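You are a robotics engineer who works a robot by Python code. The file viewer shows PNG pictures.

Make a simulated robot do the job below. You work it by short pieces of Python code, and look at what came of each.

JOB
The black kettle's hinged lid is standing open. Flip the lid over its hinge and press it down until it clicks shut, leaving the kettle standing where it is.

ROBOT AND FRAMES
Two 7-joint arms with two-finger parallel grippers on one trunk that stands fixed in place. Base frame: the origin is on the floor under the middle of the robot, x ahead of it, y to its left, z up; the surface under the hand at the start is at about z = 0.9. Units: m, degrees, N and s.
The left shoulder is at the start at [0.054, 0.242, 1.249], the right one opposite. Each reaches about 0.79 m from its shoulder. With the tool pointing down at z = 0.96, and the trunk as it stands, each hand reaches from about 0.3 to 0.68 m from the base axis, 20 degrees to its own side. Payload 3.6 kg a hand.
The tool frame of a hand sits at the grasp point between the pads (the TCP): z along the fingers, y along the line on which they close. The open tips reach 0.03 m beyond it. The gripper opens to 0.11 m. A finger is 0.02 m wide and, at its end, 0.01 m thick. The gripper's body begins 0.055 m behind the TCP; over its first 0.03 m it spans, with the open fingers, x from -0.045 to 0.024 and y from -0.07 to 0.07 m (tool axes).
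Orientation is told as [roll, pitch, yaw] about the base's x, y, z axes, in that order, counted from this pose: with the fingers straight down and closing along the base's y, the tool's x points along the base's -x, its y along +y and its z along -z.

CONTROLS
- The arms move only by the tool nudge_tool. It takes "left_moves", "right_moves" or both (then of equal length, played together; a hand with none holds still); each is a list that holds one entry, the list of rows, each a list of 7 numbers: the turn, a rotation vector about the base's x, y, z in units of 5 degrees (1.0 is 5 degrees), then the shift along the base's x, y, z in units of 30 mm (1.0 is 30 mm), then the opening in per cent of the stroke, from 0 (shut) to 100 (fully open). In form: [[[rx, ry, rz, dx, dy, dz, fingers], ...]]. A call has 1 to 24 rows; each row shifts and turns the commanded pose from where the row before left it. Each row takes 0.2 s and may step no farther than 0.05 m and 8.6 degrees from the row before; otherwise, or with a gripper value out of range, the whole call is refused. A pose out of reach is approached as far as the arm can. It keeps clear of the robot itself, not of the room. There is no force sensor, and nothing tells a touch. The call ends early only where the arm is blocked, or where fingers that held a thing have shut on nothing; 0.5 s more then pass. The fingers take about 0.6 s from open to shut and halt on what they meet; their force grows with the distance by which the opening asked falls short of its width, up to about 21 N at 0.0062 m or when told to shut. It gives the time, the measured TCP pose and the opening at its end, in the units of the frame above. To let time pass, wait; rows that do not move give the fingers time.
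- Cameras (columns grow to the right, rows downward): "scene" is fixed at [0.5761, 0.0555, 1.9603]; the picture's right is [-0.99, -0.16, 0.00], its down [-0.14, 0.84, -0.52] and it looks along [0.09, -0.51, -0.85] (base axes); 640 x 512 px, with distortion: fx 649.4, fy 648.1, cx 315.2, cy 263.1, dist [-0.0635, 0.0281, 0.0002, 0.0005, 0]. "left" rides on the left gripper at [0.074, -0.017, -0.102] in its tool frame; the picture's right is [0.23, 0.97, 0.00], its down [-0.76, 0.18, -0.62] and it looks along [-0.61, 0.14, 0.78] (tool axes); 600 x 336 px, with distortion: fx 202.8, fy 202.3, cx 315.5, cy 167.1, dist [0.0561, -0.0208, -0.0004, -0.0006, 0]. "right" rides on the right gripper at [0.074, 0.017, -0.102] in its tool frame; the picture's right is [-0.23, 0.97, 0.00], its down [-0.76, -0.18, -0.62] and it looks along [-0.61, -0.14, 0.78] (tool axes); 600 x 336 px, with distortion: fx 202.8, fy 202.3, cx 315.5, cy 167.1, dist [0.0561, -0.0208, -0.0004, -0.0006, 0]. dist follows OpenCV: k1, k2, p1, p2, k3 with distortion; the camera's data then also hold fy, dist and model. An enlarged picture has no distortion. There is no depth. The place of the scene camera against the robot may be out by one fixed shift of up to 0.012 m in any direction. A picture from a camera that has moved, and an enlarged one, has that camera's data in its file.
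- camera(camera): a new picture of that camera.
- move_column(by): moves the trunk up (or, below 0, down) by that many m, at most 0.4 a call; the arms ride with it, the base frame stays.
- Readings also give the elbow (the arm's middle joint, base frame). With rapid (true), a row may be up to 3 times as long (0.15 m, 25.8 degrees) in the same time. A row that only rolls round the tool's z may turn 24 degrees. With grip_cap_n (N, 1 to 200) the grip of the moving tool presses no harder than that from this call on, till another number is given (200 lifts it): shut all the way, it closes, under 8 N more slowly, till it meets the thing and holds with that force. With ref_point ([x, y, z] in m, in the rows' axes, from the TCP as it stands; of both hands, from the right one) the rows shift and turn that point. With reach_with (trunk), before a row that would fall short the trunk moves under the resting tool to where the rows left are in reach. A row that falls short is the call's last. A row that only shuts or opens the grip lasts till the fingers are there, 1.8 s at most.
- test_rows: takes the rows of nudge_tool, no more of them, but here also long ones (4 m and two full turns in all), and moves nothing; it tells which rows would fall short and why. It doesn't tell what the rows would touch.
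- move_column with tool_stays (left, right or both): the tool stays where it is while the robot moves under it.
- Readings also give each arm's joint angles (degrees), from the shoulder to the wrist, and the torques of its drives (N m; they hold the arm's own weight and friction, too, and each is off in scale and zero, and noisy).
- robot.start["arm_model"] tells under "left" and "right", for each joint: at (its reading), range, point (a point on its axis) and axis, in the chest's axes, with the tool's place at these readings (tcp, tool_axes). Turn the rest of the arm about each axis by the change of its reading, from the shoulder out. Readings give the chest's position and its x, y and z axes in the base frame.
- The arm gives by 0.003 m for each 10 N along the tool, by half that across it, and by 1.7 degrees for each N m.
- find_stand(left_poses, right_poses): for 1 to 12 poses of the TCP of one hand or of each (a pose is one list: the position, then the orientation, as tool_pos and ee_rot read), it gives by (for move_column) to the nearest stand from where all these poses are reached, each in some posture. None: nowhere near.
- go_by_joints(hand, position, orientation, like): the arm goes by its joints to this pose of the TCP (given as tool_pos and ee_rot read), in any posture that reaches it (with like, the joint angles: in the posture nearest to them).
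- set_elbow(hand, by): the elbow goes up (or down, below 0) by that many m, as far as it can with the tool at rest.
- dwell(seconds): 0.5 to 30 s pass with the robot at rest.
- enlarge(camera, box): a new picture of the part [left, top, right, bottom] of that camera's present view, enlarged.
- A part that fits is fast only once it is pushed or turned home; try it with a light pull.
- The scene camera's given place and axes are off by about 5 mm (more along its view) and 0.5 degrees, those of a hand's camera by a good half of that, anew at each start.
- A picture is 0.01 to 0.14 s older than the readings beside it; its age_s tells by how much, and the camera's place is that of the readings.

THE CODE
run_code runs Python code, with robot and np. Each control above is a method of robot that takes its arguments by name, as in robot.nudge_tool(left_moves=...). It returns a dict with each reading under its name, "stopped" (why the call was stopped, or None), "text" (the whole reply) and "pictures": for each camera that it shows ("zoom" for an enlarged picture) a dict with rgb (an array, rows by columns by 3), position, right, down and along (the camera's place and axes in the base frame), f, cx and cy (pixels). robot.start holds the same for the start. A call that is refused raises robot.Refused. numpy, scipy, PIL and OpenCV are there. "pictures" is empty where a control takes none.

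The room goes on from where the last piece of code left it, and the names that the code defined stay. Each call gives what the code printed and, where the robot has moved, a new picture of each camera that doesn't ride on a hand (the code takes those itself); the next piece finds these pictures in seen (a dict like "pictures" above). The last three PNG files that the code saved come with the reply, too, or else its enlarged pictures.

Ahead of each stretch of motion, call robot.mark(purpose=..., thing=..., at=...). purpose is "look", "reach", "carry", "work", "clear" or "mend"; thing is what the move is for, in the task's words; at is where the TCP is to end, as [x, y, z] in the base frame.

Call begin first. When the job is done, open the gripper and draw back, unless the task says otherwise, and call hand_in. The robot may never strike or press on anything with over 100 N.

Request:
begin()

```text
The code runs in /workdir/runs/start0.
time_s: 0.0
left_tool_pos: [0.4108, -0.0395, 1.368]
left_ee_rot: [0.1, 0.1, 0.1]
left_finger_gap: 0.1102
left_joint angles: [142.9, -2.4, -101.4, 60.5, -88.6, 128.7, -162.6]
left_joint torques: [15.62, 5.5, 2.06, -2.6, -0.05, -0.09, 0.03]
left_elbow: [0.2704, 0.1997, 1.4721]
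right_tool_pos: [0.4174, -0.3891, 1.3439]
right_ee_rot: [0.1, 0.1, 0.0]
right_finger_gap: 0.1098
right_joint angles: [123.3, -21.3, 74.3, 84.3, -4.2, 157.5, 38.8]
right_joint torques: [15.96, -0.22, -4.36, -0.73, -0.14, -0.04, -0.2]
right_elbow: [0.3192, -0.1563, 1.3964]
trunk travel left (down, up): [-0.364, 0.399]
chest position: [0.0345, 0.0012, 1.2514]
chest axes: [[0.9953, -0.0002, -0.0966], [0.0002, 1.0, 0.0001], [0.0966, -0.0001, 0.9953]]
at 0 s; pictures: scene
```

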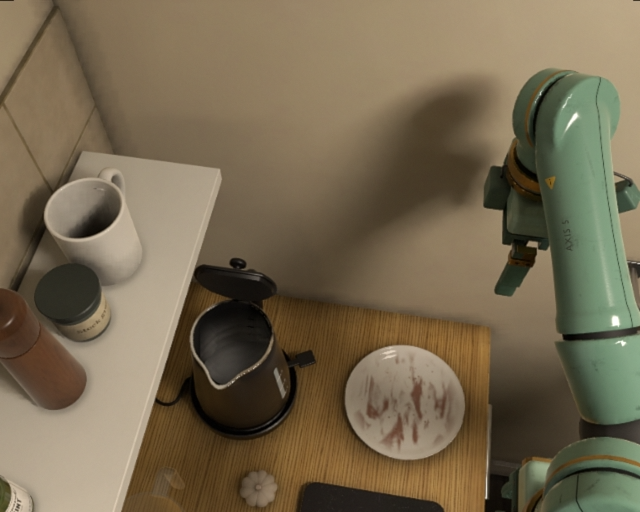

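```python
from PIL import Image
import json
print(robot.start.keys())
s=robot.start['pictures']['scene']
print({k:v for k,v in s.items() if k!='rgb'})
z=robot.enlarge(camera='scene',box=[150,230,350,450])
Z=z['pictures']['zoom']; print({k:v for k,v in Z.items() if k!='rgb'})
Image.fromarray(Z['rgb']).save('z.png')
L0=robot.camera(camera='left')['pictures']['left'];R0=robot.camera(camera='right')['pictures']['right']
Image.fromarray(L0['rgb']).resize((1200,672)).save('l.png');Image.fromarray(R0['rgb']).resize((1200,672)).save('r.png')
print({k:v for k,v in L0.items() if k!='rgb'});print({k:v for k,v in R0.items() if k!='rgb'})
print(robot.start['arm_model'])
```

```text
dict_keys(['stopped', 'text', 'time_s', 'left_tool_pos', 'left_ee_rot', 'left_finger_gap', 'left_joint angles', 'left_joint torques', 'left_elbow', 'right_tool_pos', 'right_ee_rot', 'right_finger_gap', 'right_joint angles', 'right_joint torques', 'right_elbow', 'trunk travel left (down, up)', 'chest position', 'chest axes', 'pictures', 'arm_model'])
{'position': array([0.5761, 0.0555, 1.9603]), 'right': array([-0.9863, -0.1648,  0.    ]), 'down': array([-0.1406,  0.8418, -0.5212]), 'along': array([ 0.0859, -0.514 , -0.8535]), 'f': 649.4, 'cx': 315.2, 'cy': 263.1, 'fy': 648.1, 'dist': array([-0.0635,  0.0281,  0.0002,  0.0005,  0.    ]), 'model': 'radial', 'age_s': 0.038}
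{'position': array([0.5761, 0.0555, 1.9603]), 'right': array([-0.9863, -0.1648,  0.    ]), 'down': array([-0.1406,  0.8418, -0.5212]), 'along': array([ 0.0859, -0.514 , -0.8535]), 'f': 1495.7, 'cx': 471.7, 'cy': 76.7, 'age_s': 0.038}
{'position': array([ 0.3359, -0.0563,  1.4705]), 'right': array([-0.2277,  0.9738,  0.0012]), 'down': array([0.7616, 0.1773, 0.6233]), 'along': array([ 0.6068,  0.1428, -0.782 ]), 'f': 202.8, 'cx': 315.5, 'cy': 167.1, 'fy': 202.3, 'dist': array([ 0.0561, -0.0208, -0.0004, -0.0006,  0.    ]), 'model': 'radial', 'age_s': 0.027}
{'position': array([ 0.3434, -0.3715,  1.449 ]), 'right': array([ 2.286e-01,  9.735e-01, -4.000e-04]), 'down': array([ 0.7611, -0.1785,  0.6236]), 'along': array([ 0.6071, -0.1429, -0.7817]), 'f': 202.8, 'cx': 315.5, 'cy': 167.1, 'fy': 202.3, 'dist': array([ 0.0561, -0.0208, -0.0004, -0.0006,  0.    ]), 'model': 'radial', 'age_s': 0.042}
{'left': {'at': [142.91, -2.45, -101.35, 60.52, -88.56, 128.74, -162.62], 'range': [[-66.0, 170.0], [-23.0, 147.0], [-147.0, 147.0], [2.0, 144.0], [-164.0, 164.0], [-164.0, 164.0], [-172.0, 172.0]], 'point': [[0.0194, 0.1738, 0.0002], [0.0194, 0.2418, 0.0002], [0.0757, 0.2378, 0.0748], [0.2111, 0.2, 0.2445], [0.2624, 0.1324, 0.2909], [0.3429, -0.0387, 0.3418], [0.3482, -0.0387, 0.2871]], 'axis': [[0.0, -1.0, 0.0001], [-0.7979, 0.0001, 0.6027], [-0.6022, 0.0426, -0.7972], [0.7874, 0.1966, -0.5843], [-0.4111, 0.8737, -0.2601], [0.2092, 0.8265, 0.5227], [-0.0965, 0.0001, 0.9953]], 'slides': [False, False, False, False, False, False, False], 'tcp': [0.3612, -0.0387, 0.1527], 'tool_axes': [[-0.9953, -0.0001, -0.0965], [-0.0001, 1.0, -0.0001], [0.0965, -0.0001, -0.9953]]}, 'right': {'at': [123.25, -21.27, 74.3, 84.33, -4.21, 157.49, 38.84], 'range': [[-66.0, 170.0], [-23.0, 147.0], [-147.0, 147.0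], [2.0, 144.0], [-164.0, 164.0], [-164.0, 164.0], [-172.0, 172.0]], 'point': [[0.0194, -0.1736, 0.0002], [0.0194, -0.2416, 0.0002], [0.0923, -0.2076, 0.0481], [0.2666, -0.1545, 0.172], [0.309, -0.2204, 0.2286], [0.352, -0.3882, 0.3199], [0.3574, -0.3882, 0.2652]], 'axis': [[0.0, -1.0, 0.0001], [0.5488, -0.0001, -0.836], [0.779, 0.3628, 0.5113], [0.6104, -0.2523, -0.7509], [0.2196, -0.8569, 0.4664], [0.5886, -0.675, -0.4449], [0.097, -0.0004, -0.9953]], 'slides': [False, False, False, False, False, False, False], 'tcp': [0.3705, -0.3883, 0.1308], 'tool_axes': [[-0.9953, 0.0005, -0.097], [0.0006, 1.0, -0.0004], [0.097, -0.0004, -0.9953]]}}
at 0 s; pictures: z.png, l.png, r.png
```

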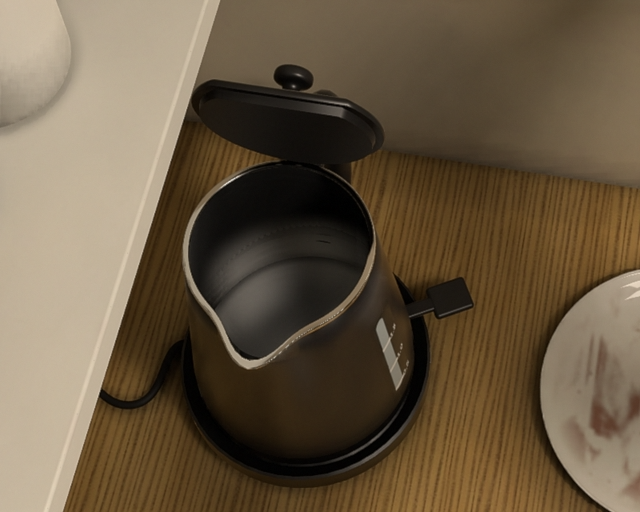

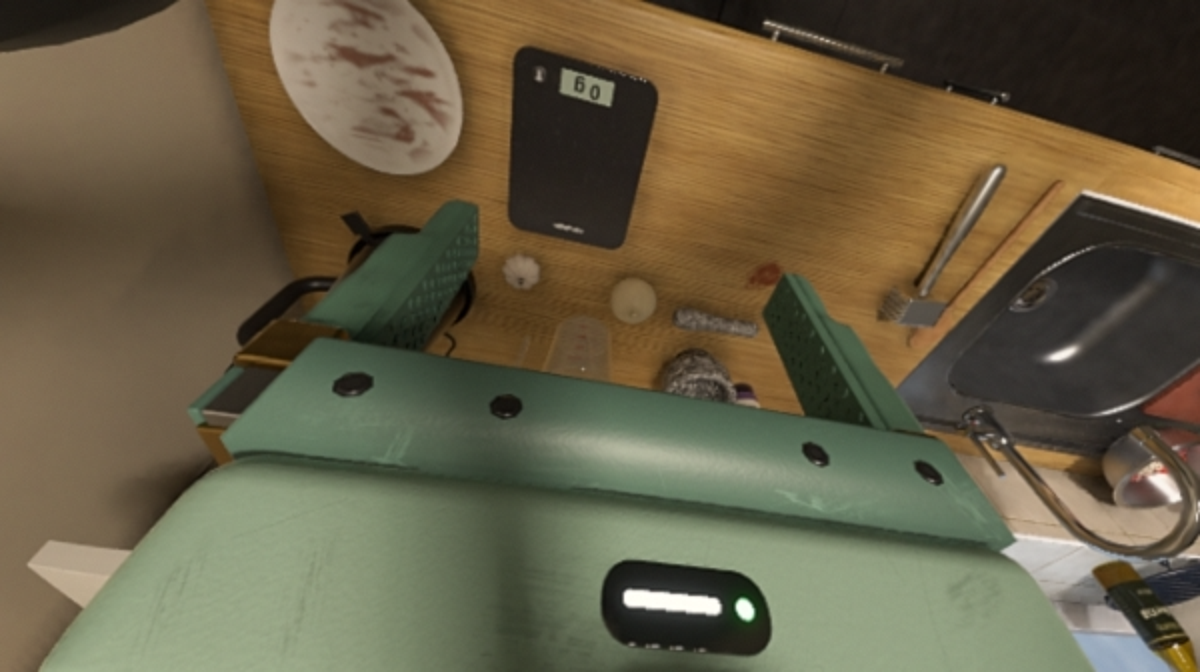

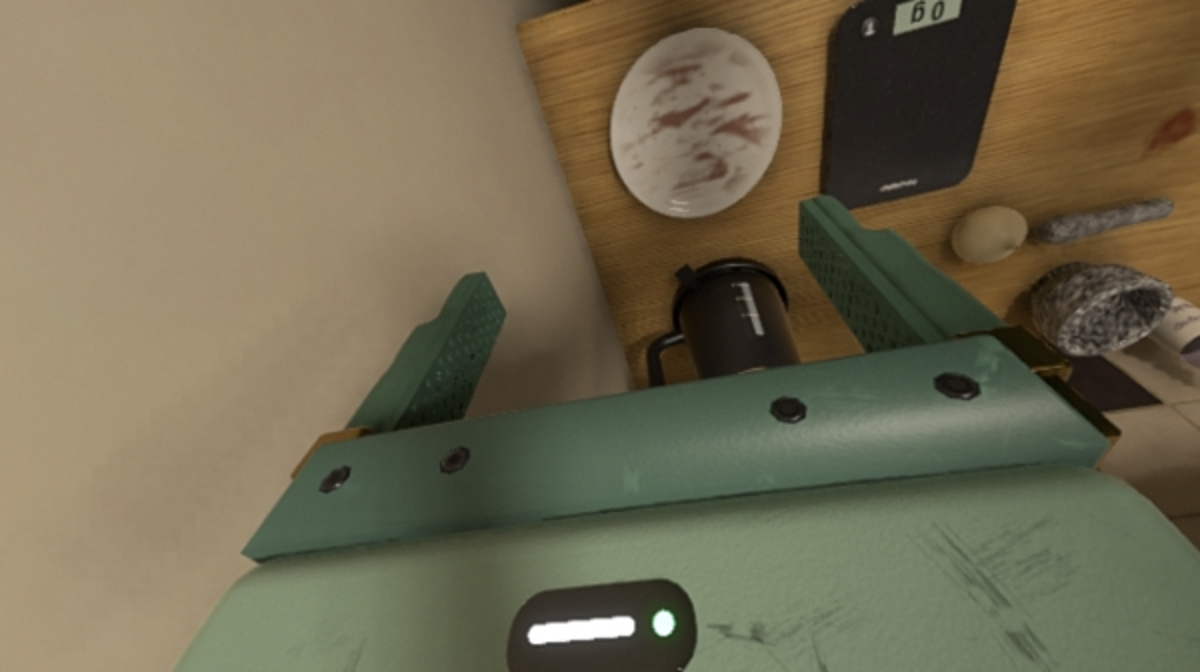

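```python
import cv2
def ray(c,u,v):
    if 'dist' in c:
        K=np.array([[c['f'],0,c['cx']],[0,c['fy'],c['cy']],[0,0,1]])
        x,y=cv2.undistortPoints(np.array([[[u,v]]],float),K,np.array(c['dist']))[0,0]
    else:
        x=(u-c['cx'])/c['f'];y=(v-c['cy'])/c['f']
    d=c['along']+x*c['right']+y*c['down'];return np.array(c['position']),d/np.linalg.norm(d)
def atz(c,u,v,z):
    p,d=ray(c,u,v);return p+d*(z-p[2])/d[2]
def proj(c,P):
    q=np.array(P,float)-c['position'];x,y,w=q@c['right'],q@c['down'],q@c['along'];x/=w;y/=w
    if 'dist' in c:
        k1,k2,p1,p2,k3=c['dist'];r=x*x+y*y;s=1+k1*r+k2*r*r+k3*r**3
        x,y=x*s+2*p1*x*y+p2*(r+2*x*x),y*s+p1*(r+2*y*y)+2*p2*x*y
    return np.array([c['cx']+c['f']*x,c['cy']+c.get('fy',c['f'])*y])
def tri(*obs):
    A=np.zeros((3,3));b=np.zeros(3);rs=[ray(*o) for o in obs]
    for p,d in rs:
        M=np.eye(3)-np.outer(d,d);A+=M;b+=M@p
    X=np.linalg.solve(A,b)
    return X.round(4),[round(np.linalg.norm(np.cross(X-p,d)),4) for p,d in rs]
S0=s
print('switch',tri((Z,451,296),(L0,352/2,222/2),(R0,685/2,275/2)))
print('garlic',tri((S0,258,487),(L0,521/2,277/2)))
print('counter corner',tri((S0,491,327),(R0,518/2,25/2)))
for n,uv in dict(corner=(491,327),wall1=(300,298),wall2=(200,283),front=(485,500)).items(): print(n,atz(S0,*uv,0.9))
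print('shelf corner',tri((S0,221,169),(L0,47/2,541/2)),tri((S0,221,180),(L0,28/2,565/2)))
z=robot.enlarge(camera='scene',box=[180,245,290,335]);Z2=z['pictures']['zoom'];Image.fromarray(Z2['rgb']).save('z2.png')
z=robot.enlarge(camera='right',box=[290,110,430,210]);ZR=z['pictures']['zoom'];Image.fromarray(ZR['rgb']).save('zr.png')
z=robot.enlarge(camera='left',box=[100,90,260,200]);ZL=z['pictures']['zoom'];Image.fromarray(ZL['rgb']).save('zl.png')
```

```text
switch (array([ 0.6566, -0.3705,  0.9311]), [np.float64(0.0076), np.float64(0.007), np.float64(0.0064)])
garlic (array([ 0.7033, -0.1533,  0.9015]), [np.float64(0.0023), np.float64(0.0023)])
counter corner (array([ 0.3406, -0.496 ,  0.9018]), [np.float64(0.0074), np.float64(0.0074)])
corner [ 0.34617125 -0.50144421  0.9       ]
wall1 [ 0.69808104 -0.50353405  0.9       ]
wall2 [ 0.88941032 -0.50395338  0.9       ]
front [ 0.34616925 -0.19414191  0.9       ]
shelf corner (array([ 0.7869, -0.4533,  1.3089]), [np.float64(0.004), np.float64(0.004)]) (array([ 0.772 , -0.4276,  1.3318]), [np.float64(0.0048), np.float64(0.0048)])
at 0 s; pictures: z2.png, zr.png, zl.png
```

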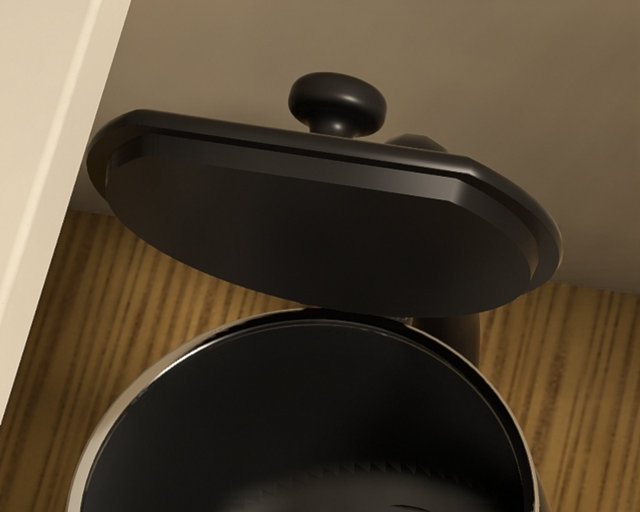

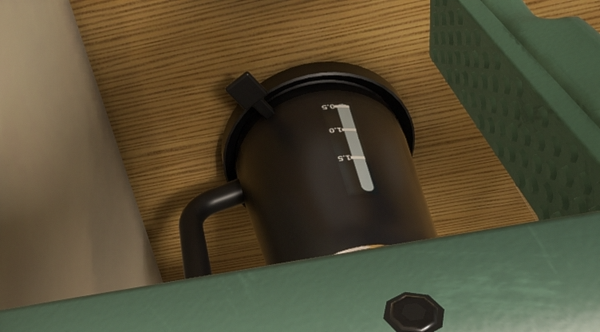

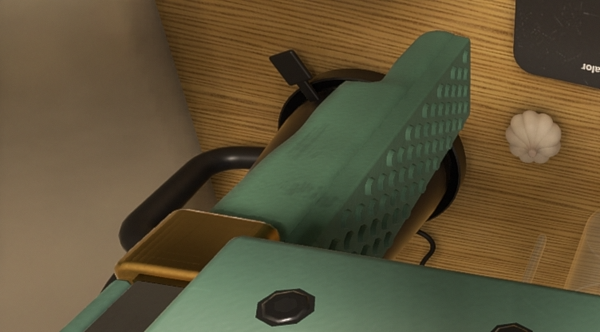

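```python
def circ(P):
    P=np.array(P)[:,:2];A=np.c_[2*P,np.ones(len(P))];c=np.linalg.lstsq(A,(P**2).sum(1),rcond=None)[0];r=np.sqrt(c[2]+c[0]**2+c[1]**2)
    return c[:2].round(4),round(r,4),round(np.std(np.linalg.norm(P-c[:2],axis=1)),4)
base=[(182,370),(190,412),(215,450),(255,477),(300,487),(350,477),(395,448),(422,405),(432,360),(425,322)]
for z in (0.9,0.91,0.92): print(z,circ([atz(Z,*p,z) for p in base]))
baseR=[(222,150),(228,120),(270,76),(300,64),(330,61),(365,69),(395,90),(412,120),(415,140)]
for z in (0.9,0.91,0.92): print('R',z,circ([atz(ZR,*p,z) for p in baseR]))
rim=[(184,255),(190,222),(210,193),(245,169),(285,161),(325,168),(355,190),(373,220),(377,250),(370,280),(350,305),(190,283)]
for z in (1.06,1.08,1.1,1.12,1.14): print(z,circ([atz(Z,*p,z) for p in rim]),'spout',atz(Z,250,368,z).round(3),'hinge',atz(Z2,360,316,z).round(3))
print('gauge top',tri((Z,381,320),(ZR,367,190)),'gauge bot',tri((Z,399,388),(ZR,342,106)))
for z in (1.3,1.32,1.34,1.36):print(z,[atz(S0,*p,z).round(3) for p in [(221,169),(82,152),(113,510)]])
```

```text
0.9 (array([ 0.762 , -0.3174]), np.float64(0.0924), np.float64(0.0006))
0.91 (array([ 0.7603, -0.3139]), np.float64(0.0915), np.float64(0.0006))
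0.92 (array([ 0.7585, -0.3103]), np.float64(0.0906), np.float64(0.0006))
R 0.9 (array([ 0.754 , -0.3044]), np.float64(0.0941), np.float64(0.0017))
R 0.91 (array([ 0.7465, -0.3056]), np.float64(0.0924), np.float64(0.0017))
R 0.92 (array([ 0.739 , -0.3068]), np.float64(0.0907), np.float64(0.0017))
1.06 (array([ 0.7694, -0.3369]), np.float64(0.0635), np.float64(0.0004)) spout [ 0.769 -0.251  1.06 ] hinge [ 0.769 -0.399  1.06 ]
1.08 (array([ 0.7651, -0.3282]), np.float64(0.0621), np.float64(0.0004)) spout [ 0.765 -0.245  1.08 ] hinge [ 0.765 -0.389  1.08 ]
1.1 (array([ 0.7608, -0.3195]), np.float64(0.0607), np.float64(0.0004)) spout [ 0.761 -0.238  1.1  ] hinge [ 0.76  -0.379  1.1  ]
1.12 (array([ 0.7565, -0.3107]), np.float64(0.0593), np.float64(0.0004)) spout [ 0.756 -0.231  1.12 ] hinge [ 0.756 -0.369  1.12 ]
1.14 (array([ 0.7523, -0.302 ]), np.float64(0.0579), np.float64(0.0004)) spout [ 0.752 -0.224  1.14 ] hinge [ 0.752 -0.359  1.14 ]
gauge top (array([ 0.6907, -0.2932,  1.0561]), [np.float64(0.0059), np.float64(0.0059)]) gauge bot (array([ 0.6826, -0.2879,  0.9502]), [np.float64(0.0049), np.float64(0.0049)])
1.3 [array([ 0.788, -0.465,  1.3  ]), array([ 0.981, -0.464,  1.3  ]), array([ 0.791, -0.03 ,  1.3  ])]
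1.32 [array([ 0.782, -0.449,  1.32 ]), array([ 0.969, -0.448,  1.32 ]), array([ 0.784, -0.027,  1.32 ])]
1.34 [array([ 0.775, -0.433,  1.34 ]), array([ 0.957, -0.432,  1.34 ]), array([ 0.778, -0.025,  1.34 ])]
1.36 [array([ 0.769, -0.417,  1.36 ]), array([ 0.944, -0.416,  1.36 ]), array([ 0.771, -0.022,  1.36 ])]
at 0 s; pictures: none, as the robot has not moved
```

```python
def atx(c,u,v,x):
    p,d=ray(c,u,v);return p+d*(x-p[0])/d[0]
for x in (0.755,0.758,0.761):
    print(x,'edge',atx(Z2,300,135,x).round(3),'knob',atx(Z2,337,100,x).round(3),'hinge',atx(Z2,360,316,x).round(3),'handle',atx(Z2,415,137,x).round(3))
for z in (1.15,1.17,1.19,1.21,1.23):
    print(z,'sides',atz(Z2,87,165,z).round(3),atz(Z2,563,250,z).round(3),'corners',atz(Z2,130,112,z).round(3),atz(Z2,470,158,z).round(3))
print('handle',atx(ZL,120,235,0.757),atx(ZR,180,220,0.757),atx(ZR,240,190,0.757))
for p in (-45,-55,-65):
  for yaw in (0,-15):
    print(p,yaw,robot.find_stand(right_poses=[[0.72,-0.42,1.21,0,p,yaw],[0.72,-0.33,1.21,0,p,yaw],[0.735,-0.29,1.14,0,p,yaw]])['text'])
z=robot.enlarge(camera='scene',box=[440,100,640,320]);Image.fromarray(z['pictures']['zoom']['rgb']).save('zg.png')
```

```text
0.755 edge [ 0.755 -0.354  1.237] knob [ 0.755 -0.379  1.211] hinge [ 0.755 -0.367  1.125] handle [ 0.755 -0.428  1.113]
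0.758 edge [ 0.758 -0.36   1.225] knob [ 0.758 -0.387  1.198] hinge [ 0.758 -0.374  1.111] handle [ 0.758 -0.436  1.099]
0.761 edge [ 0.761 -0.367  1.213] knob [ 0.761 -0.394  1.186] hinge [ 0.761 -0.381  1.097] handle [ 0.761 -0.444  1.085]
1.15 sides [ 0.828 -0.385  1.15 ] [ 0.703 -0.381  1.15 ] corners [ 0.821 -0.402  1.15 ] [ 0.732 -0.403  1.15 ]
1.17 sides [ 0.822 -0.374  1.17 ] [ 0.7  -0.37  1.17] corners [ 0.815 -0.391  1.17 ] [ 0.728 -0.392  1.17 ]
1.19 sides [ 0.816 -0.363  1.19 ] [ 0.697 -0.359  1.19 ] corners [ 0.809 -0.38   1.19 ] [ 0.724 -0.381  1.19 ]
1.21 sides [ 0.81  -0.352  1.21 ] [ 0.694 -0.348  1.21 ] corners [ 0.803 -0.368  1.21 ] [ 0.72  -0.369  1.21 ]
1.23 sides [ 0.803 -0.342  1.23 ] [ 0.691 -0.338  1.23 ] corners [ 0.797 -0.357  1.23 ] [ 0.717 -0.358  1.23 ]
handle [ 0.757      -0.45000326  1.07171783] [ 0.757      -0.44424649  0.97002691] [ 0.757      -0.38442836  0.94184105]
-45 0 by: -0.1
-45 -15 by: -0.1
-55 0 by: -0.1
-55 -15 by: -0.1
-65 0 by: -0.1
-65 -15 by: -0.1
at 0 s; pictures: scene, zg.png
```

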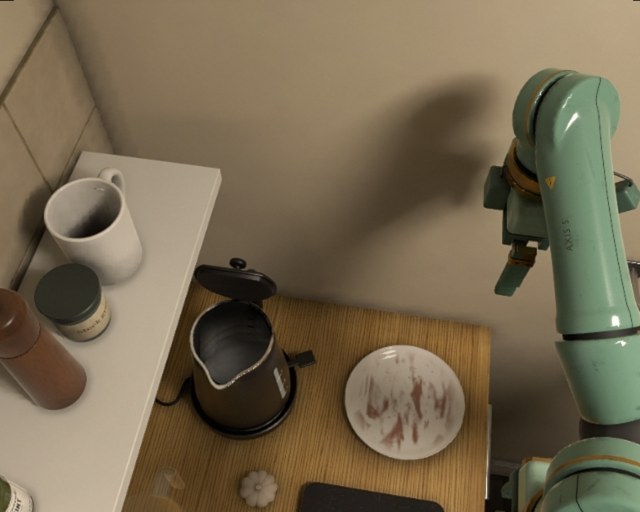

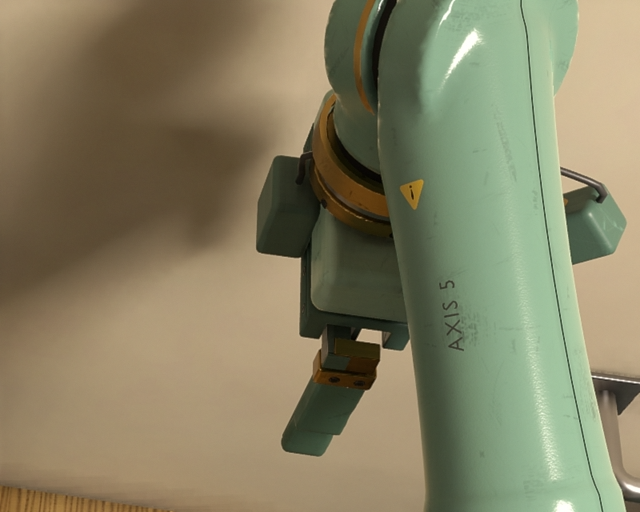

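```python
from scipy.spatial.transform import Rotation as Ro, Slerp
def RR(rpy): return Ro.from_euler('xyz',rpy,degrees=True)
R00=np.diag([-1.,1,-1])
def axes(rpy): return RR(rpy).as_matrix()@R00
def mkrows(p0,r0,poses):
    rows=[];p=np.array(p0,float);r=r0
    for q,rq,g in poses:
        rows.append([*((rq*r.inv()).as_rotvec(degrees=True)/5),*((np.array(q)-p)/0.03),g]);p=np.array(q,float);r=rq
    return [[[float(v) for v in row] for row in rows]]
cp=np.array(robot.start['right_tool_pos']);cr=RR(robot.start['right_ee_rot'])
for p in (-45,-55,-65):
    rpy=[0,p,-15];tz=axes(rpy)[:,2]
    tips=[(0.62,-0.39,1.22),(0.74,-0.415,1.2),(0.74,-0.37,1.2),(0.74,-0.32,1.185),(0.74,-0.285,1.11)]
    r=robot.test_rows(right_moves=mkrows(cp,cr,[(np.array(t)-0.03*tz,RR(rpy),0) for t in tips]))
    print(p,r['text'])
```

```text
-45 every row is in reach
-55 every row is in reach
-65 every row is in reach
at 0 s; pictures: scene
```

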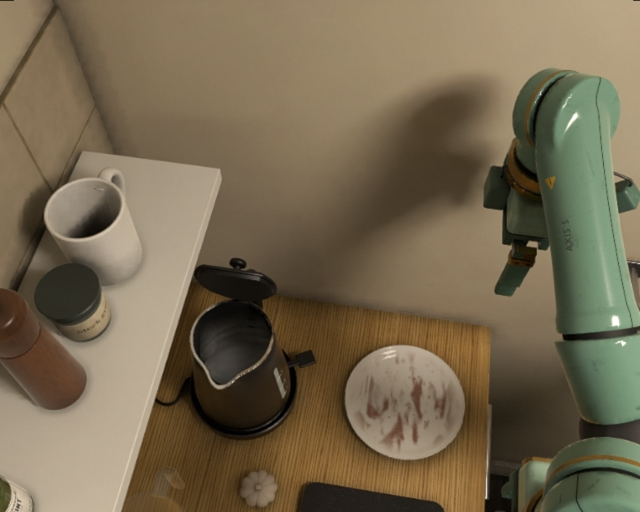

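```python
RPY=[0,-50,-15];tz=axes(RPY)[:,2]
def smooth(n): 
    t=np.arange(1,n+1)/n;return (1-np.cos(np.pi*t))/2
goal=np.array([0.61,-0.39,1.255]);sl=Slerp([0,1],Ro.concatenate([cr,RR(RPY)]))
poses=[(cp+(goal-cp)*u,sl(u),100*(1-u)) for u in smooth(11)]
rows=mkrows(cp,cr,poses)
print(robot.test_rows(right_moves=rows)['text'])
robot.mark(purpose='reach',thing="kettle's lid",at=goal.tolist())
r=robot.nudge_tool(right_moves=rows);print(r['text'])
cp=goal;cr=RR(RPY)
R1=robot.camera(camera='right')['pictures']['right'];Image.fromarray(R1['rgb']).resize((1200,672)).save('r.png')
a=proj(R1,[0.758,-0.34,1.14]);print(a)
ZR1=robot.enlarge(camera='right',box=[int(a[0]-125),max(0,int(a[1]-70)),int(a[0]+125),int(a[1]+70)])['pictures']['zoom'];Image.fromarray(ZR1['rgb']).resize((ZR1['rgb'].shape[1]*2,ZR1['rgb'].shape[0]*2),Image.LANCZOS).save('zr.png')
```

```text
every row is in reach
time_s: 3.0
left_tool_pos: [0.4108, -0.0392, 1.3678]
left_ee_rot: [0.1, 0.2, 0.1]
left_finger_gap: 0.1102
left_joint angles: [142.9, -2.4, -101.4, 60.5, -88.5, 128.8, -162.7]
left_joint torques: [15.6, 5.23, 2.09, -2.7, -0.05, -0.09, 0.02]
left_elbow: [0.2716, 0.1962, 1.4727]
right_tool_pos: [0.6083, -0.3904, 1.2557]
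right_ee_rot: [0.2, -49.9, -15.0]
right_finger_gap: 0.0001
right_joint angles: [73.8, -9.1, 30.5, 95.4, 107.8, 126.0, 110.4]
right_joint torques: [19.03, 0.21, -2.96, 3.53, 0.19, -0.29, -0.12]
right_elbow: [0.3527, -0.2076, 1.153]
right joints allow a turn about the tool's z of: [60.0, -330.0]
trunk travel left (down, up): [-0.364, 0.399]
chest position: [0.0346, 0.0012, 1.251]
chest axes: [[0.9953, 0.0, -0.0968], [0.0, 1.0, 0.0001], [0.0968, -0.0001, 0.9953]]
[382.86393442  56.34850636]
at 3 s; pictures: scene, r.png, zr.png
```

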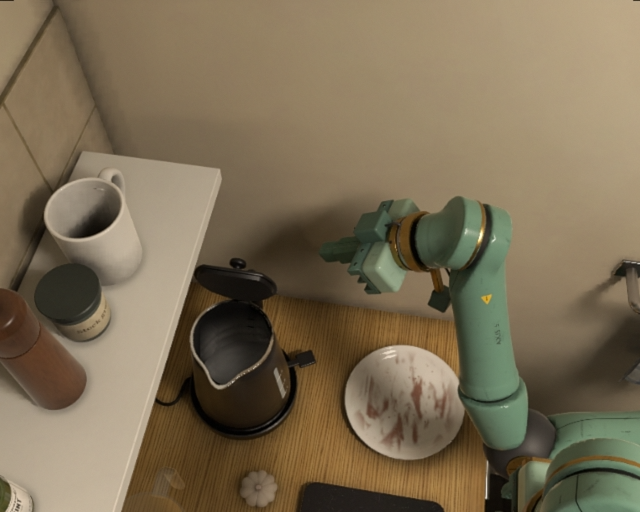

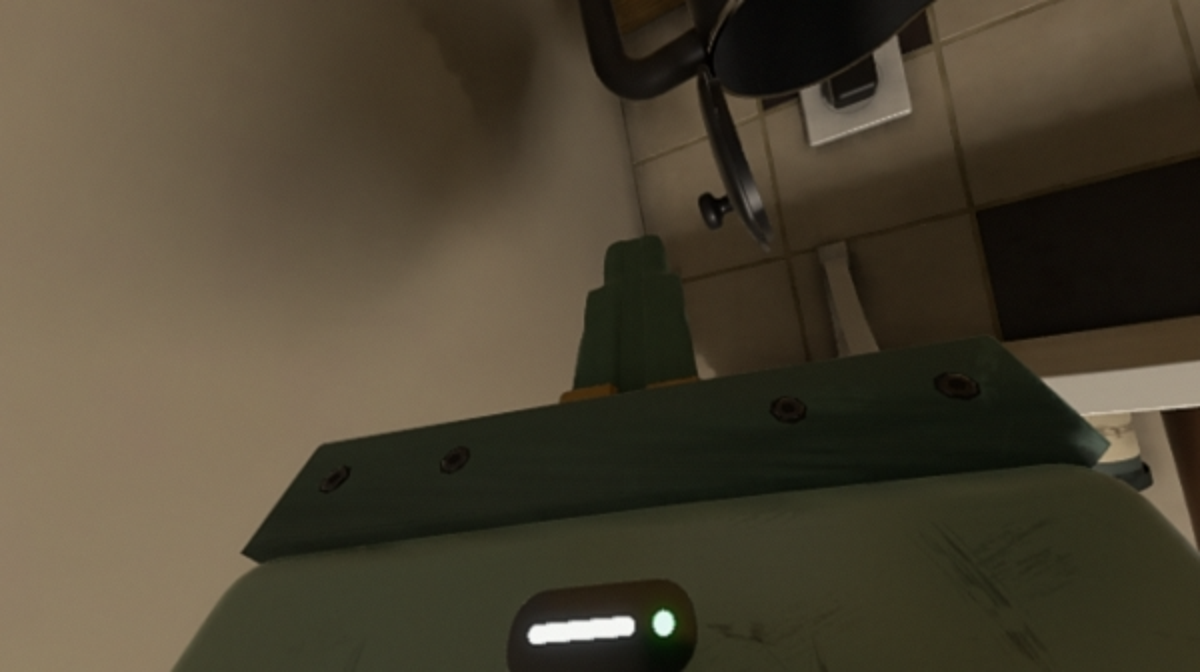

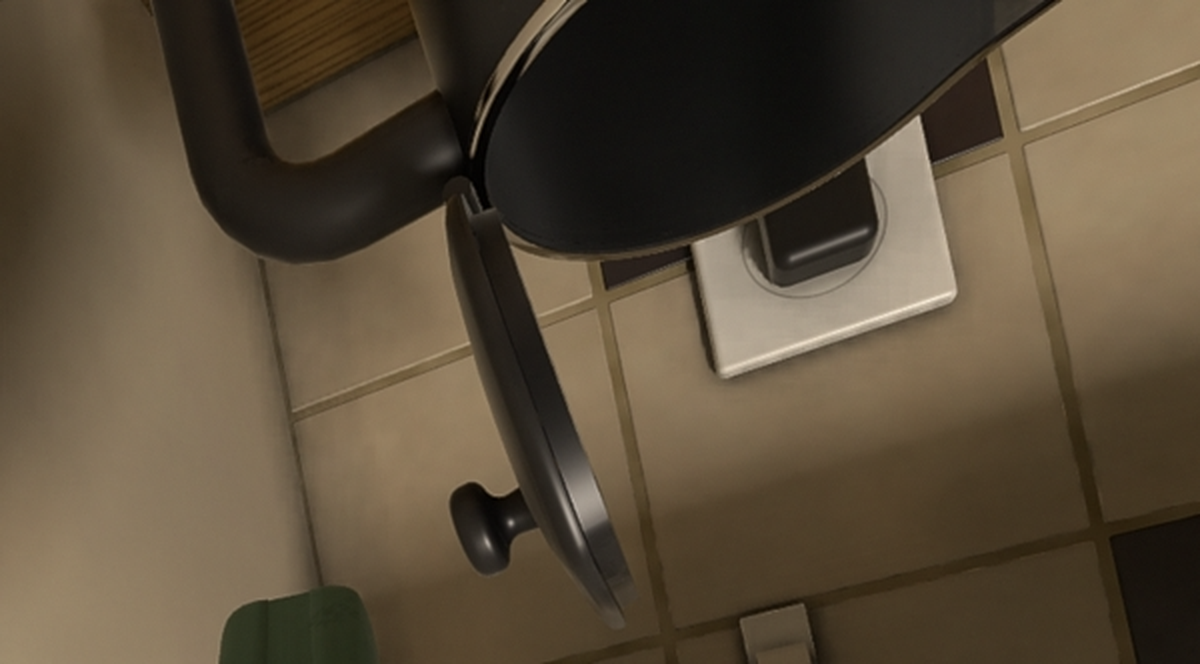

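```python
print({k:v for k,v in ZR1.items() if k!='rgb'})
print('knob',tri((Z2,337,100),(ZR1,480/2,528/2)))
print('hinge',tri((Z2,360,316),(ZR1,466/2,200/2)), 'hinge near end',tri((Z2,408,320),(ZR1,458/2,190/2)))
print('far corner',tri((Z2,130,112),(ZR1,618/2,625/2)))
print('near corner',tri((Z2,470,158),(ZR1,590/2,590/2)))
rimR=[(545,5),(510,50),(480,105),(469,160),(520,250),(580,260),(650,256),(720,236),(800,197),(870,153)]
for z in (1.09,1.1,1.11,1.12): print(z,circ([atz(ZR1,u/2,v/2,z) for u,v in rimR]))
for x in (0.745,0.755):
  print(x,{n:atx(ZR1,u/2,v/2,x).round(3) for n,(u,v) in dict(knob=(480,528),knobtop=(455,535),stem=(530,510),hinge=(466,200),top=(605,608)).items()})
ZT=robot.enlarge(camera='scene',box=[290,205,400,295])['pictures']['zoom']
im=ZT['rgb'].copy();A=axes(r['right_ee_rot']);P=np.array(r['right_tool_pos'])
for sx in (-1,1):
  for sy in (-1,1):
    q=proj(ZT,P+A@[0.01*sx,0.01*sy,0.03]);cv2.circle(im,tuple(int(v) for v in q),3,(255,0,0),-1)
Image.fromarray(im).save('zt.png')
im=np.array(Image.fromarray(R1['rgb']).resize((1200,672)))
for sx in (-1,1):
  for sy in (-1,1):
    q=2*proj(R1,P+A@[0.01*sx,0.01*sy,0.03]);cv2.circle(im,tuple(int(v) for v in q),3,(255,0,0),-1)
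Image.fromarray(im).save('r.png')
print('shelf',atx(R1,1100/2,372/2,0.775),atx(R1,1100/2,412/2,0.775))
```

```text
{'position': array([ 0.4928, -0.3405,  1.2672]), 'right': array([0.3895, 0.9039, 0.1769]), 'down': array([-0.0324, -0.1785,  0.9834]), 'along': array([ 0.9205, -0.3888, -0.0403]), 'f': 499.4, 'cx': 142.9, 'cy': 414.9, 'age_s': 0.024}
knob (array([ 0.7595, -0.3866,  1.1892]), [np.float64(0.0046), np.float64(0.0046)])
hinge (array([ 0.7583, -0.3731,  1.1043]), [np.float64(0.0035), np.float64(0.0035)]) hinge near end (array([ 0.7448, -0.3725,  1.109 ]), [np.float64(0.0028), np.float64(0.0028)])
far corner (array([ 0.8004, -0.3595,  1.2163]), [np.float64(0.0047), np.float64(0.0047)])
near corner (array([ 0.7177, -0.3588,  1.2212]), [np.float64(0.0036), np.float64(0.0036)])
1.09 (array([ 0.7809, -0.3028]), np.float64(0.0691), np.float64(0.0009))
1.1 (array([ 0.7646, -0.3049]), np.float64(0.0652), np.float64(0.0008))
1.11 (array([ 0.7484, -0.307 ]), np.float64(0.0613), np.float64(0.0008))
1.12 (array([ 0.7321, -0.3091]), np.float64(0.0574), np.float64(0.0007))
0.745 {'knob': array([ 0.745, -0.38 ,  1.191]), 'knobtop': array([ 0.745, -0.387,  1.191]), 'stem': array([ 0.745, -0.368,  1.191]), 'hinge': array([ 0.745, -0.369,  1.11 ]), 'top': array([ 0.745, -0.355,  1.219])}
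0.755 {'knob': array([ 0.755, -0.382,  1.188]), 'knobtop': array([ 0.755, -0.389,  1.188]), 'stem': array([ 0.755, -0.369,  1.187]), 'hinge': array([ 0.755, -0.37 ,  1.104]), 'top': array([ 0.755, -0.356,  1.217])}
shelf [ 0.775      -0.21440626  1.31860522] [ 0.775      -0.21767882  1.33834593]
at 3 s; pictures: zt.png, r.png
```

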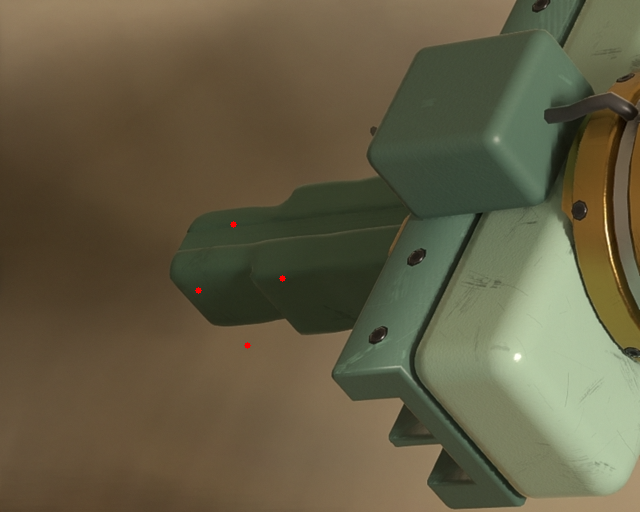

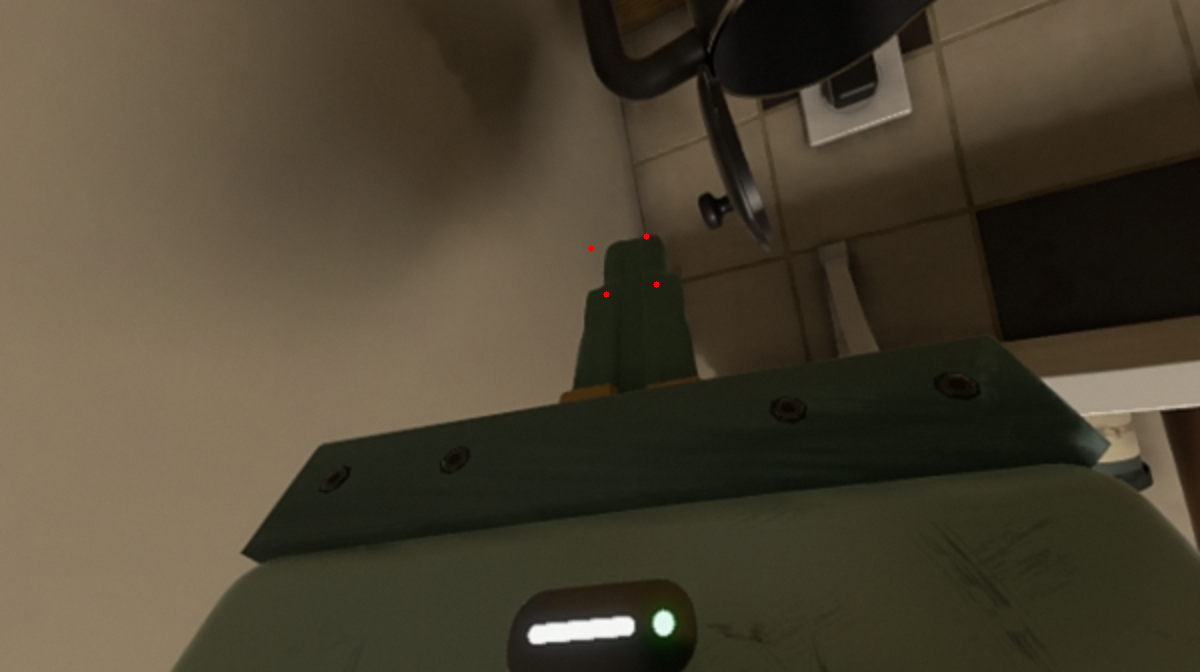

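```python
def cS(c):
    c=dict(c);c['position']=c['position']+0.0068*c['right']+0.005*c['down'];return c
def cR(c):
    c=dict(c);c['position']=c['position']-0.0055*c['right']+0.001*c['down'];return c
Kn=tri((cS(Z2),337,100),(cR(ZR1),480/2,528/2));print('knob',Kn)
print('hinge',tri((cS(Z2),360,316),(cR(ZR1),466/2,200/2)), 'hinge near end',tri((cS(Z2),408,320),(cR(ZR1),458/2,190/2)))
print('far corner',tri((cS(Z2),130,112),(cR(ZR1),618/2,625/2)))
print('near corner',tri((cS(Z2),470,158),(cR(ZR1),590/2,590/2)))
for z in (1.105,1.11,1.115): print(z,circ([atz(cR(ZR1),u/2,v/2,z) for u,v in rimR]),circ([atz(cS(Z),*p,z) for p in rim]))
x=0.751
pts={n:atx(cR(ZR1),u/2,v/2,x).round(4) for n,(u,v) in dict(knob=(480,528),knobtop=(455,535),k1=(468,483),k2=(492,574),stem=(530,510),hinge=(466,200),top=(605,608)).items()};print(pts)
H=np.array([0.751,-0.375,1.109])
d=pts['top']-H;th0=np.degrees(np.arctan2(d[2],d[1]));print(th0,np.linalg.norm(d))
def lidax(th):
    t=np.radians(th);return np.array([0,np.cos(t),np.sin(t)]),np.array([0,-np.sin(t),np.cos(t)])
e,n=lidax(th0);rk,hk=(pts['knobtop']-H)@e,(pts['knobtop']-H)@n;print(rk,hk)
A=axes(RPY)
def tcp_at(th):
    e,n=lidax(th);K=H+rk*e+hk*n
    c=np.array([np.interp(th,[0,45,83],v) for v in ([.009,.007,.002],[0.001,.008,.011],[.029,.027,.023])])
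    return K-A@c
def boxd(P,lo,hi): return np.linalg.norm(np.maximum(np.maximum(np.array(lo)-P,P-np.array(hi)),0),axis=1).min()
def lidpts(th):
    e,n=lidax(th);a=np.linspace(0,2*np.pi,90)
    return np.array([H+[0.061*np.sin(t),0,0]+e*min(0.112,0.064+0.061*np.cos(t))+n*0.003 for t in a])
for th in (83,70,55,40,25,10,0):
    T=tcp_at(th);Q=(lidpts(th)-T)@A
    print(th,T.round(4),'body',round(boxd(Q,[-.045,-.07,-.15],[.026,.07,-.055]),3),'fing',round(boxd(Q,[-.011,-.016,-.055],[.011,.016,.03]),3))
```

```text
knob (array([ 0.7522, -0.3873,  1.1886]), [np.float64(0.0003), np.float64(0.0003)])
hinge (array([ 0.7517, -0.3739,  1.1042]), [np.float64(0.0012), np.float64(0.0012)]) hinge near end (array([ 0.7383, -0.3732,  1.109 ]), [np.float64(0.0019), np.float64(0.0019)])
far corner (array([ 0.7935, -0.3607,  1.2149]), [np.float64(0.0003), np.float64(0.0003)])
near corner (array([ 0.7107, -0.3599,  1.2201]), [np.float64(0.0007), np.float64(0.0007)])
1.105 (array([ 0.7544, -0.3111]), np.float64(0.0632), np.float64(0.0008)) (array([ 0.7518, -0.313 ]), np.float64(0.0602), np.float64(0.0004))
1.11 (array([ 0.7462, -0.3122]), np.float64(0.0613), np.float64(0.0008)) (array([ 0.7507, -0.3109]), np.float64(0.0598), np.float64(0.0004))
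1.115 (array([ 0.7381, -0.3132]), np.float64(0.0593), np.float64(0.0008)) (array([ 0.7497, -0.3087]), np.float64(0.0595), np.float64(0.0004))
{'knob': array([ 0.751 , -0.3868,  1.1888]), 'knobtop': array([ 0.751 , -0.3935,  1.1886]), 'k1': array([ 0.751 , -0.3877,  1.1765]), 'k2': array([ 0.751 , -0.386 ,  1.2013]), 'stem': array([ 0.751 , -0.3737,  1.1881]), 'hinge': array([ 0.751 , -0.3748,  1.1054]), 'top': array([ 0.751 , -0.3606,  1.2172])}
82.41923138098916 0.1091540196236493
0.07646369807339376 0.02883943267370039
83 [ 0.7324 -0.4007  1.2047] body 0.023 fing 0.012
70 [ 0.7327 -0.3814  1.2092] body 0.028 fing 0.019
55 [ 0.7331 -0.3591  1.2092] body 0.035 fing 0.027
40 [ 0.7335 -0.3377  1.2033] body 0.045 fing 0.031
25 [ 0.734  -0.3184  1.1914] body 0.055 fing 0.032
10 [ 0.7345 -0.3029  1.1756] body 0.065 fing 0.031
0 [ 0.7349 -0.2952  1.1634] body 0.069 fing 0.032
at 3 s; pictures: none, as the robot has not moved
```

```python
T0=tcp_at(83)+[0,-0.009,-0.001]
c1=np.array([0.66,-0.415,1.235]);c2=np.array([0.715,-0.416,1.208])
bez=lambda u:(1-u)**3*cp+3*u*(1-u)**2*c1+3*u*u*(1-u)*c2+u**3*T0
p1=[(bez(u),cr,0) for u in smooth(7)]
p2=[(tcp_at(84-(84-14)*u),cr,0) for u in np.r_[0,(np.arange(1,13)/12)*0.5+0.5*np.sin(np.pi/2*np.arange(1,13)/12)]]
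print(robot.test_rows(right_moves=mkrows(cp,cr,p1+p2))['text'])
robot.mark(purpose='reach',thing="kettle's lid",at=T0.tolist())
r=robot.nudge_tool(right_moves=mkrows(cp,cr,p1));cp=T0
print(r['stopped'],r['right_tool_pos'],r['right_ee_rot'],r['right_joint torques'])
R2=robot.camera(camera='right')['pictures']['right'];Image.fromarray(R2['rgb']).resize((1200,672)).save('r2.png')
if r['stopped'] is None and np.linalg.norm(np.array(r['right_tool_pos'])-T0)<0.005:
    robot.mark(purpose='work',thing="kettle's lid",at=p2[-1][0].tolist())
    r=robot.nudge_tool(right_moves=mkrows(cp,cr,p2));cp=p2[-1][0];print(cp);print(r['text'])
    R3=robot.camera(camera='right')['pictures']['right'];Image.fromarray(R3['rgb']).resize((1200,672)).save('r3.png')
    Z3=robot.enlarge(camera='scene',box=[150,230,350,450])['pictures']['zoom'];Image.fromarray(Z3['rgb']).save('z3.png')
```

```text
every row is in reach
None [0.7313, -0.409, 1.2056] [-0.1, -50.2, -15.2] [22.75, 0.86, -2.45, 4.71, 0.19, -0.58, -0.07]
[ 0.73438126 -0.30662139  1.18013966]
time_s: 7.9
left_tool_pos: [0.4109, -0.0392, 1.3677]
left_ee_rot: [0.1, 0.2, 0.1]
left_finger_gap: 0.1102
left_joint angles: [142.9, -2.4, -101.3, 60.6, -88.5, 128.7, -162.6]
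left_joint torques: [15.68, 5.21, 2.19, -2.65, -0.06, -0.05, 0.02]
left_elbow: [0.2686, 0.1992, 1.4743]
right_tool_pos: [0.7331, -0.3055, 1.1815]
right_ee_rot: [-0.2, -50.2, -15.2]
right_finger_gap: 0.0001
right_joint angles: [75.7, -14.1, 31.5, 63.5, 120.3, 85.9, 147.2]
right_joint torques: [22.06, -0.96, -2.62, 5.32, -0.03, -0.55, -0.15]
right_elbow: [0.3517, -0.1781, 1.1693]
right joints allow a turn about the tool's z of: [30.0, -350.0]
trunk travel left (down, up): [-0.364, 0.399]
chest position: [0.0346, 0.0012, 1.2514]
chest axes: [[0.9953, 0.0, -0.0966], [0.0, 1.0, 0.0001], [0.0966, -0.0001, 0.9953]]
at 8 s; pictures: scene, r2.png, r3.png, z3.png
```

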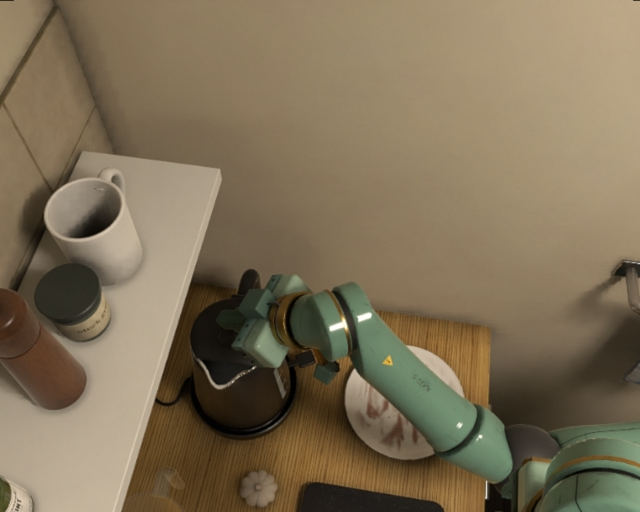

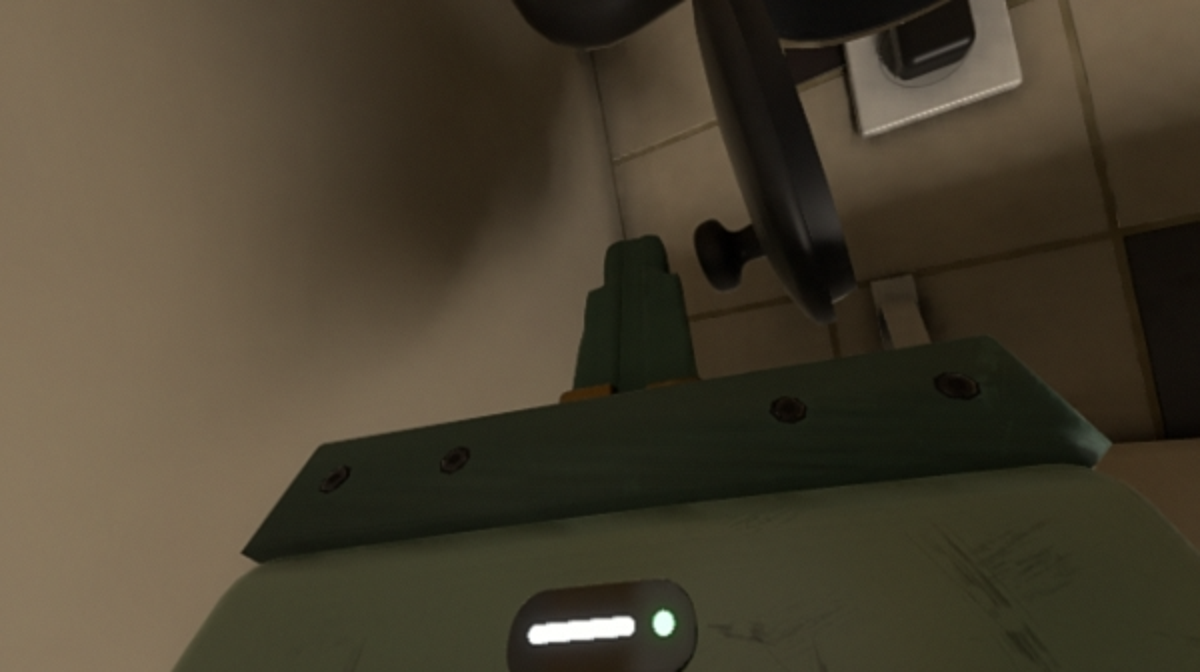

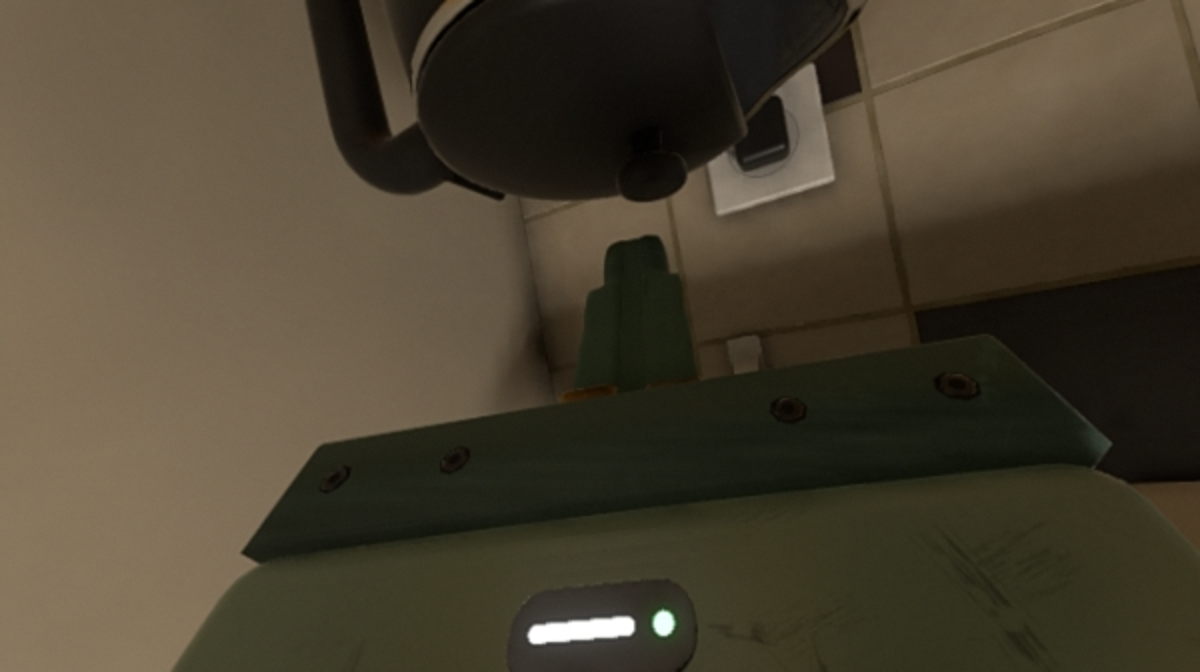

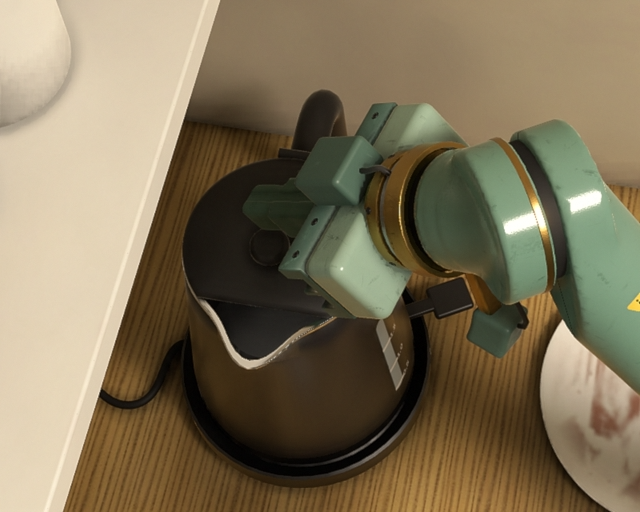

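```python
ZR3=robot.enlarge(camera='right',box=[190,0,440,140])['pictures']['zoom'];
def sv(c,n,g=0.6):
    im=(255*(c['rgb']/255.)**g).astype(np.uint8);Image.fromarray(im).resize((im.shape[1]*2,im.shape[0]*2),Image.LANCZOS).save(n)
sv(ZR3,'zr3.png')
Z4=robot.enlarge(camera='scene',box=[180,295,300,391])['pictures']['zoom'];sv(Z4,'z4.png')
print(tri((cS(Z3),268,246),(cR(R3),654/2,178/2)))
Pm=np.array(r['right_tool_pos']);print('tip lower edge',Pm+axes(r['right_ee_rot'])@[.009,0,.029])
```

```text
(array([ 0.7533, -0.3009,  1.133 ]), [np.float64(0.0012), np.float64(0.0012)])
tip lower edge [ 0.74901466 -0.30992882  1.15602238]
at 8 s; pictures: zr3.png, z4.png
```

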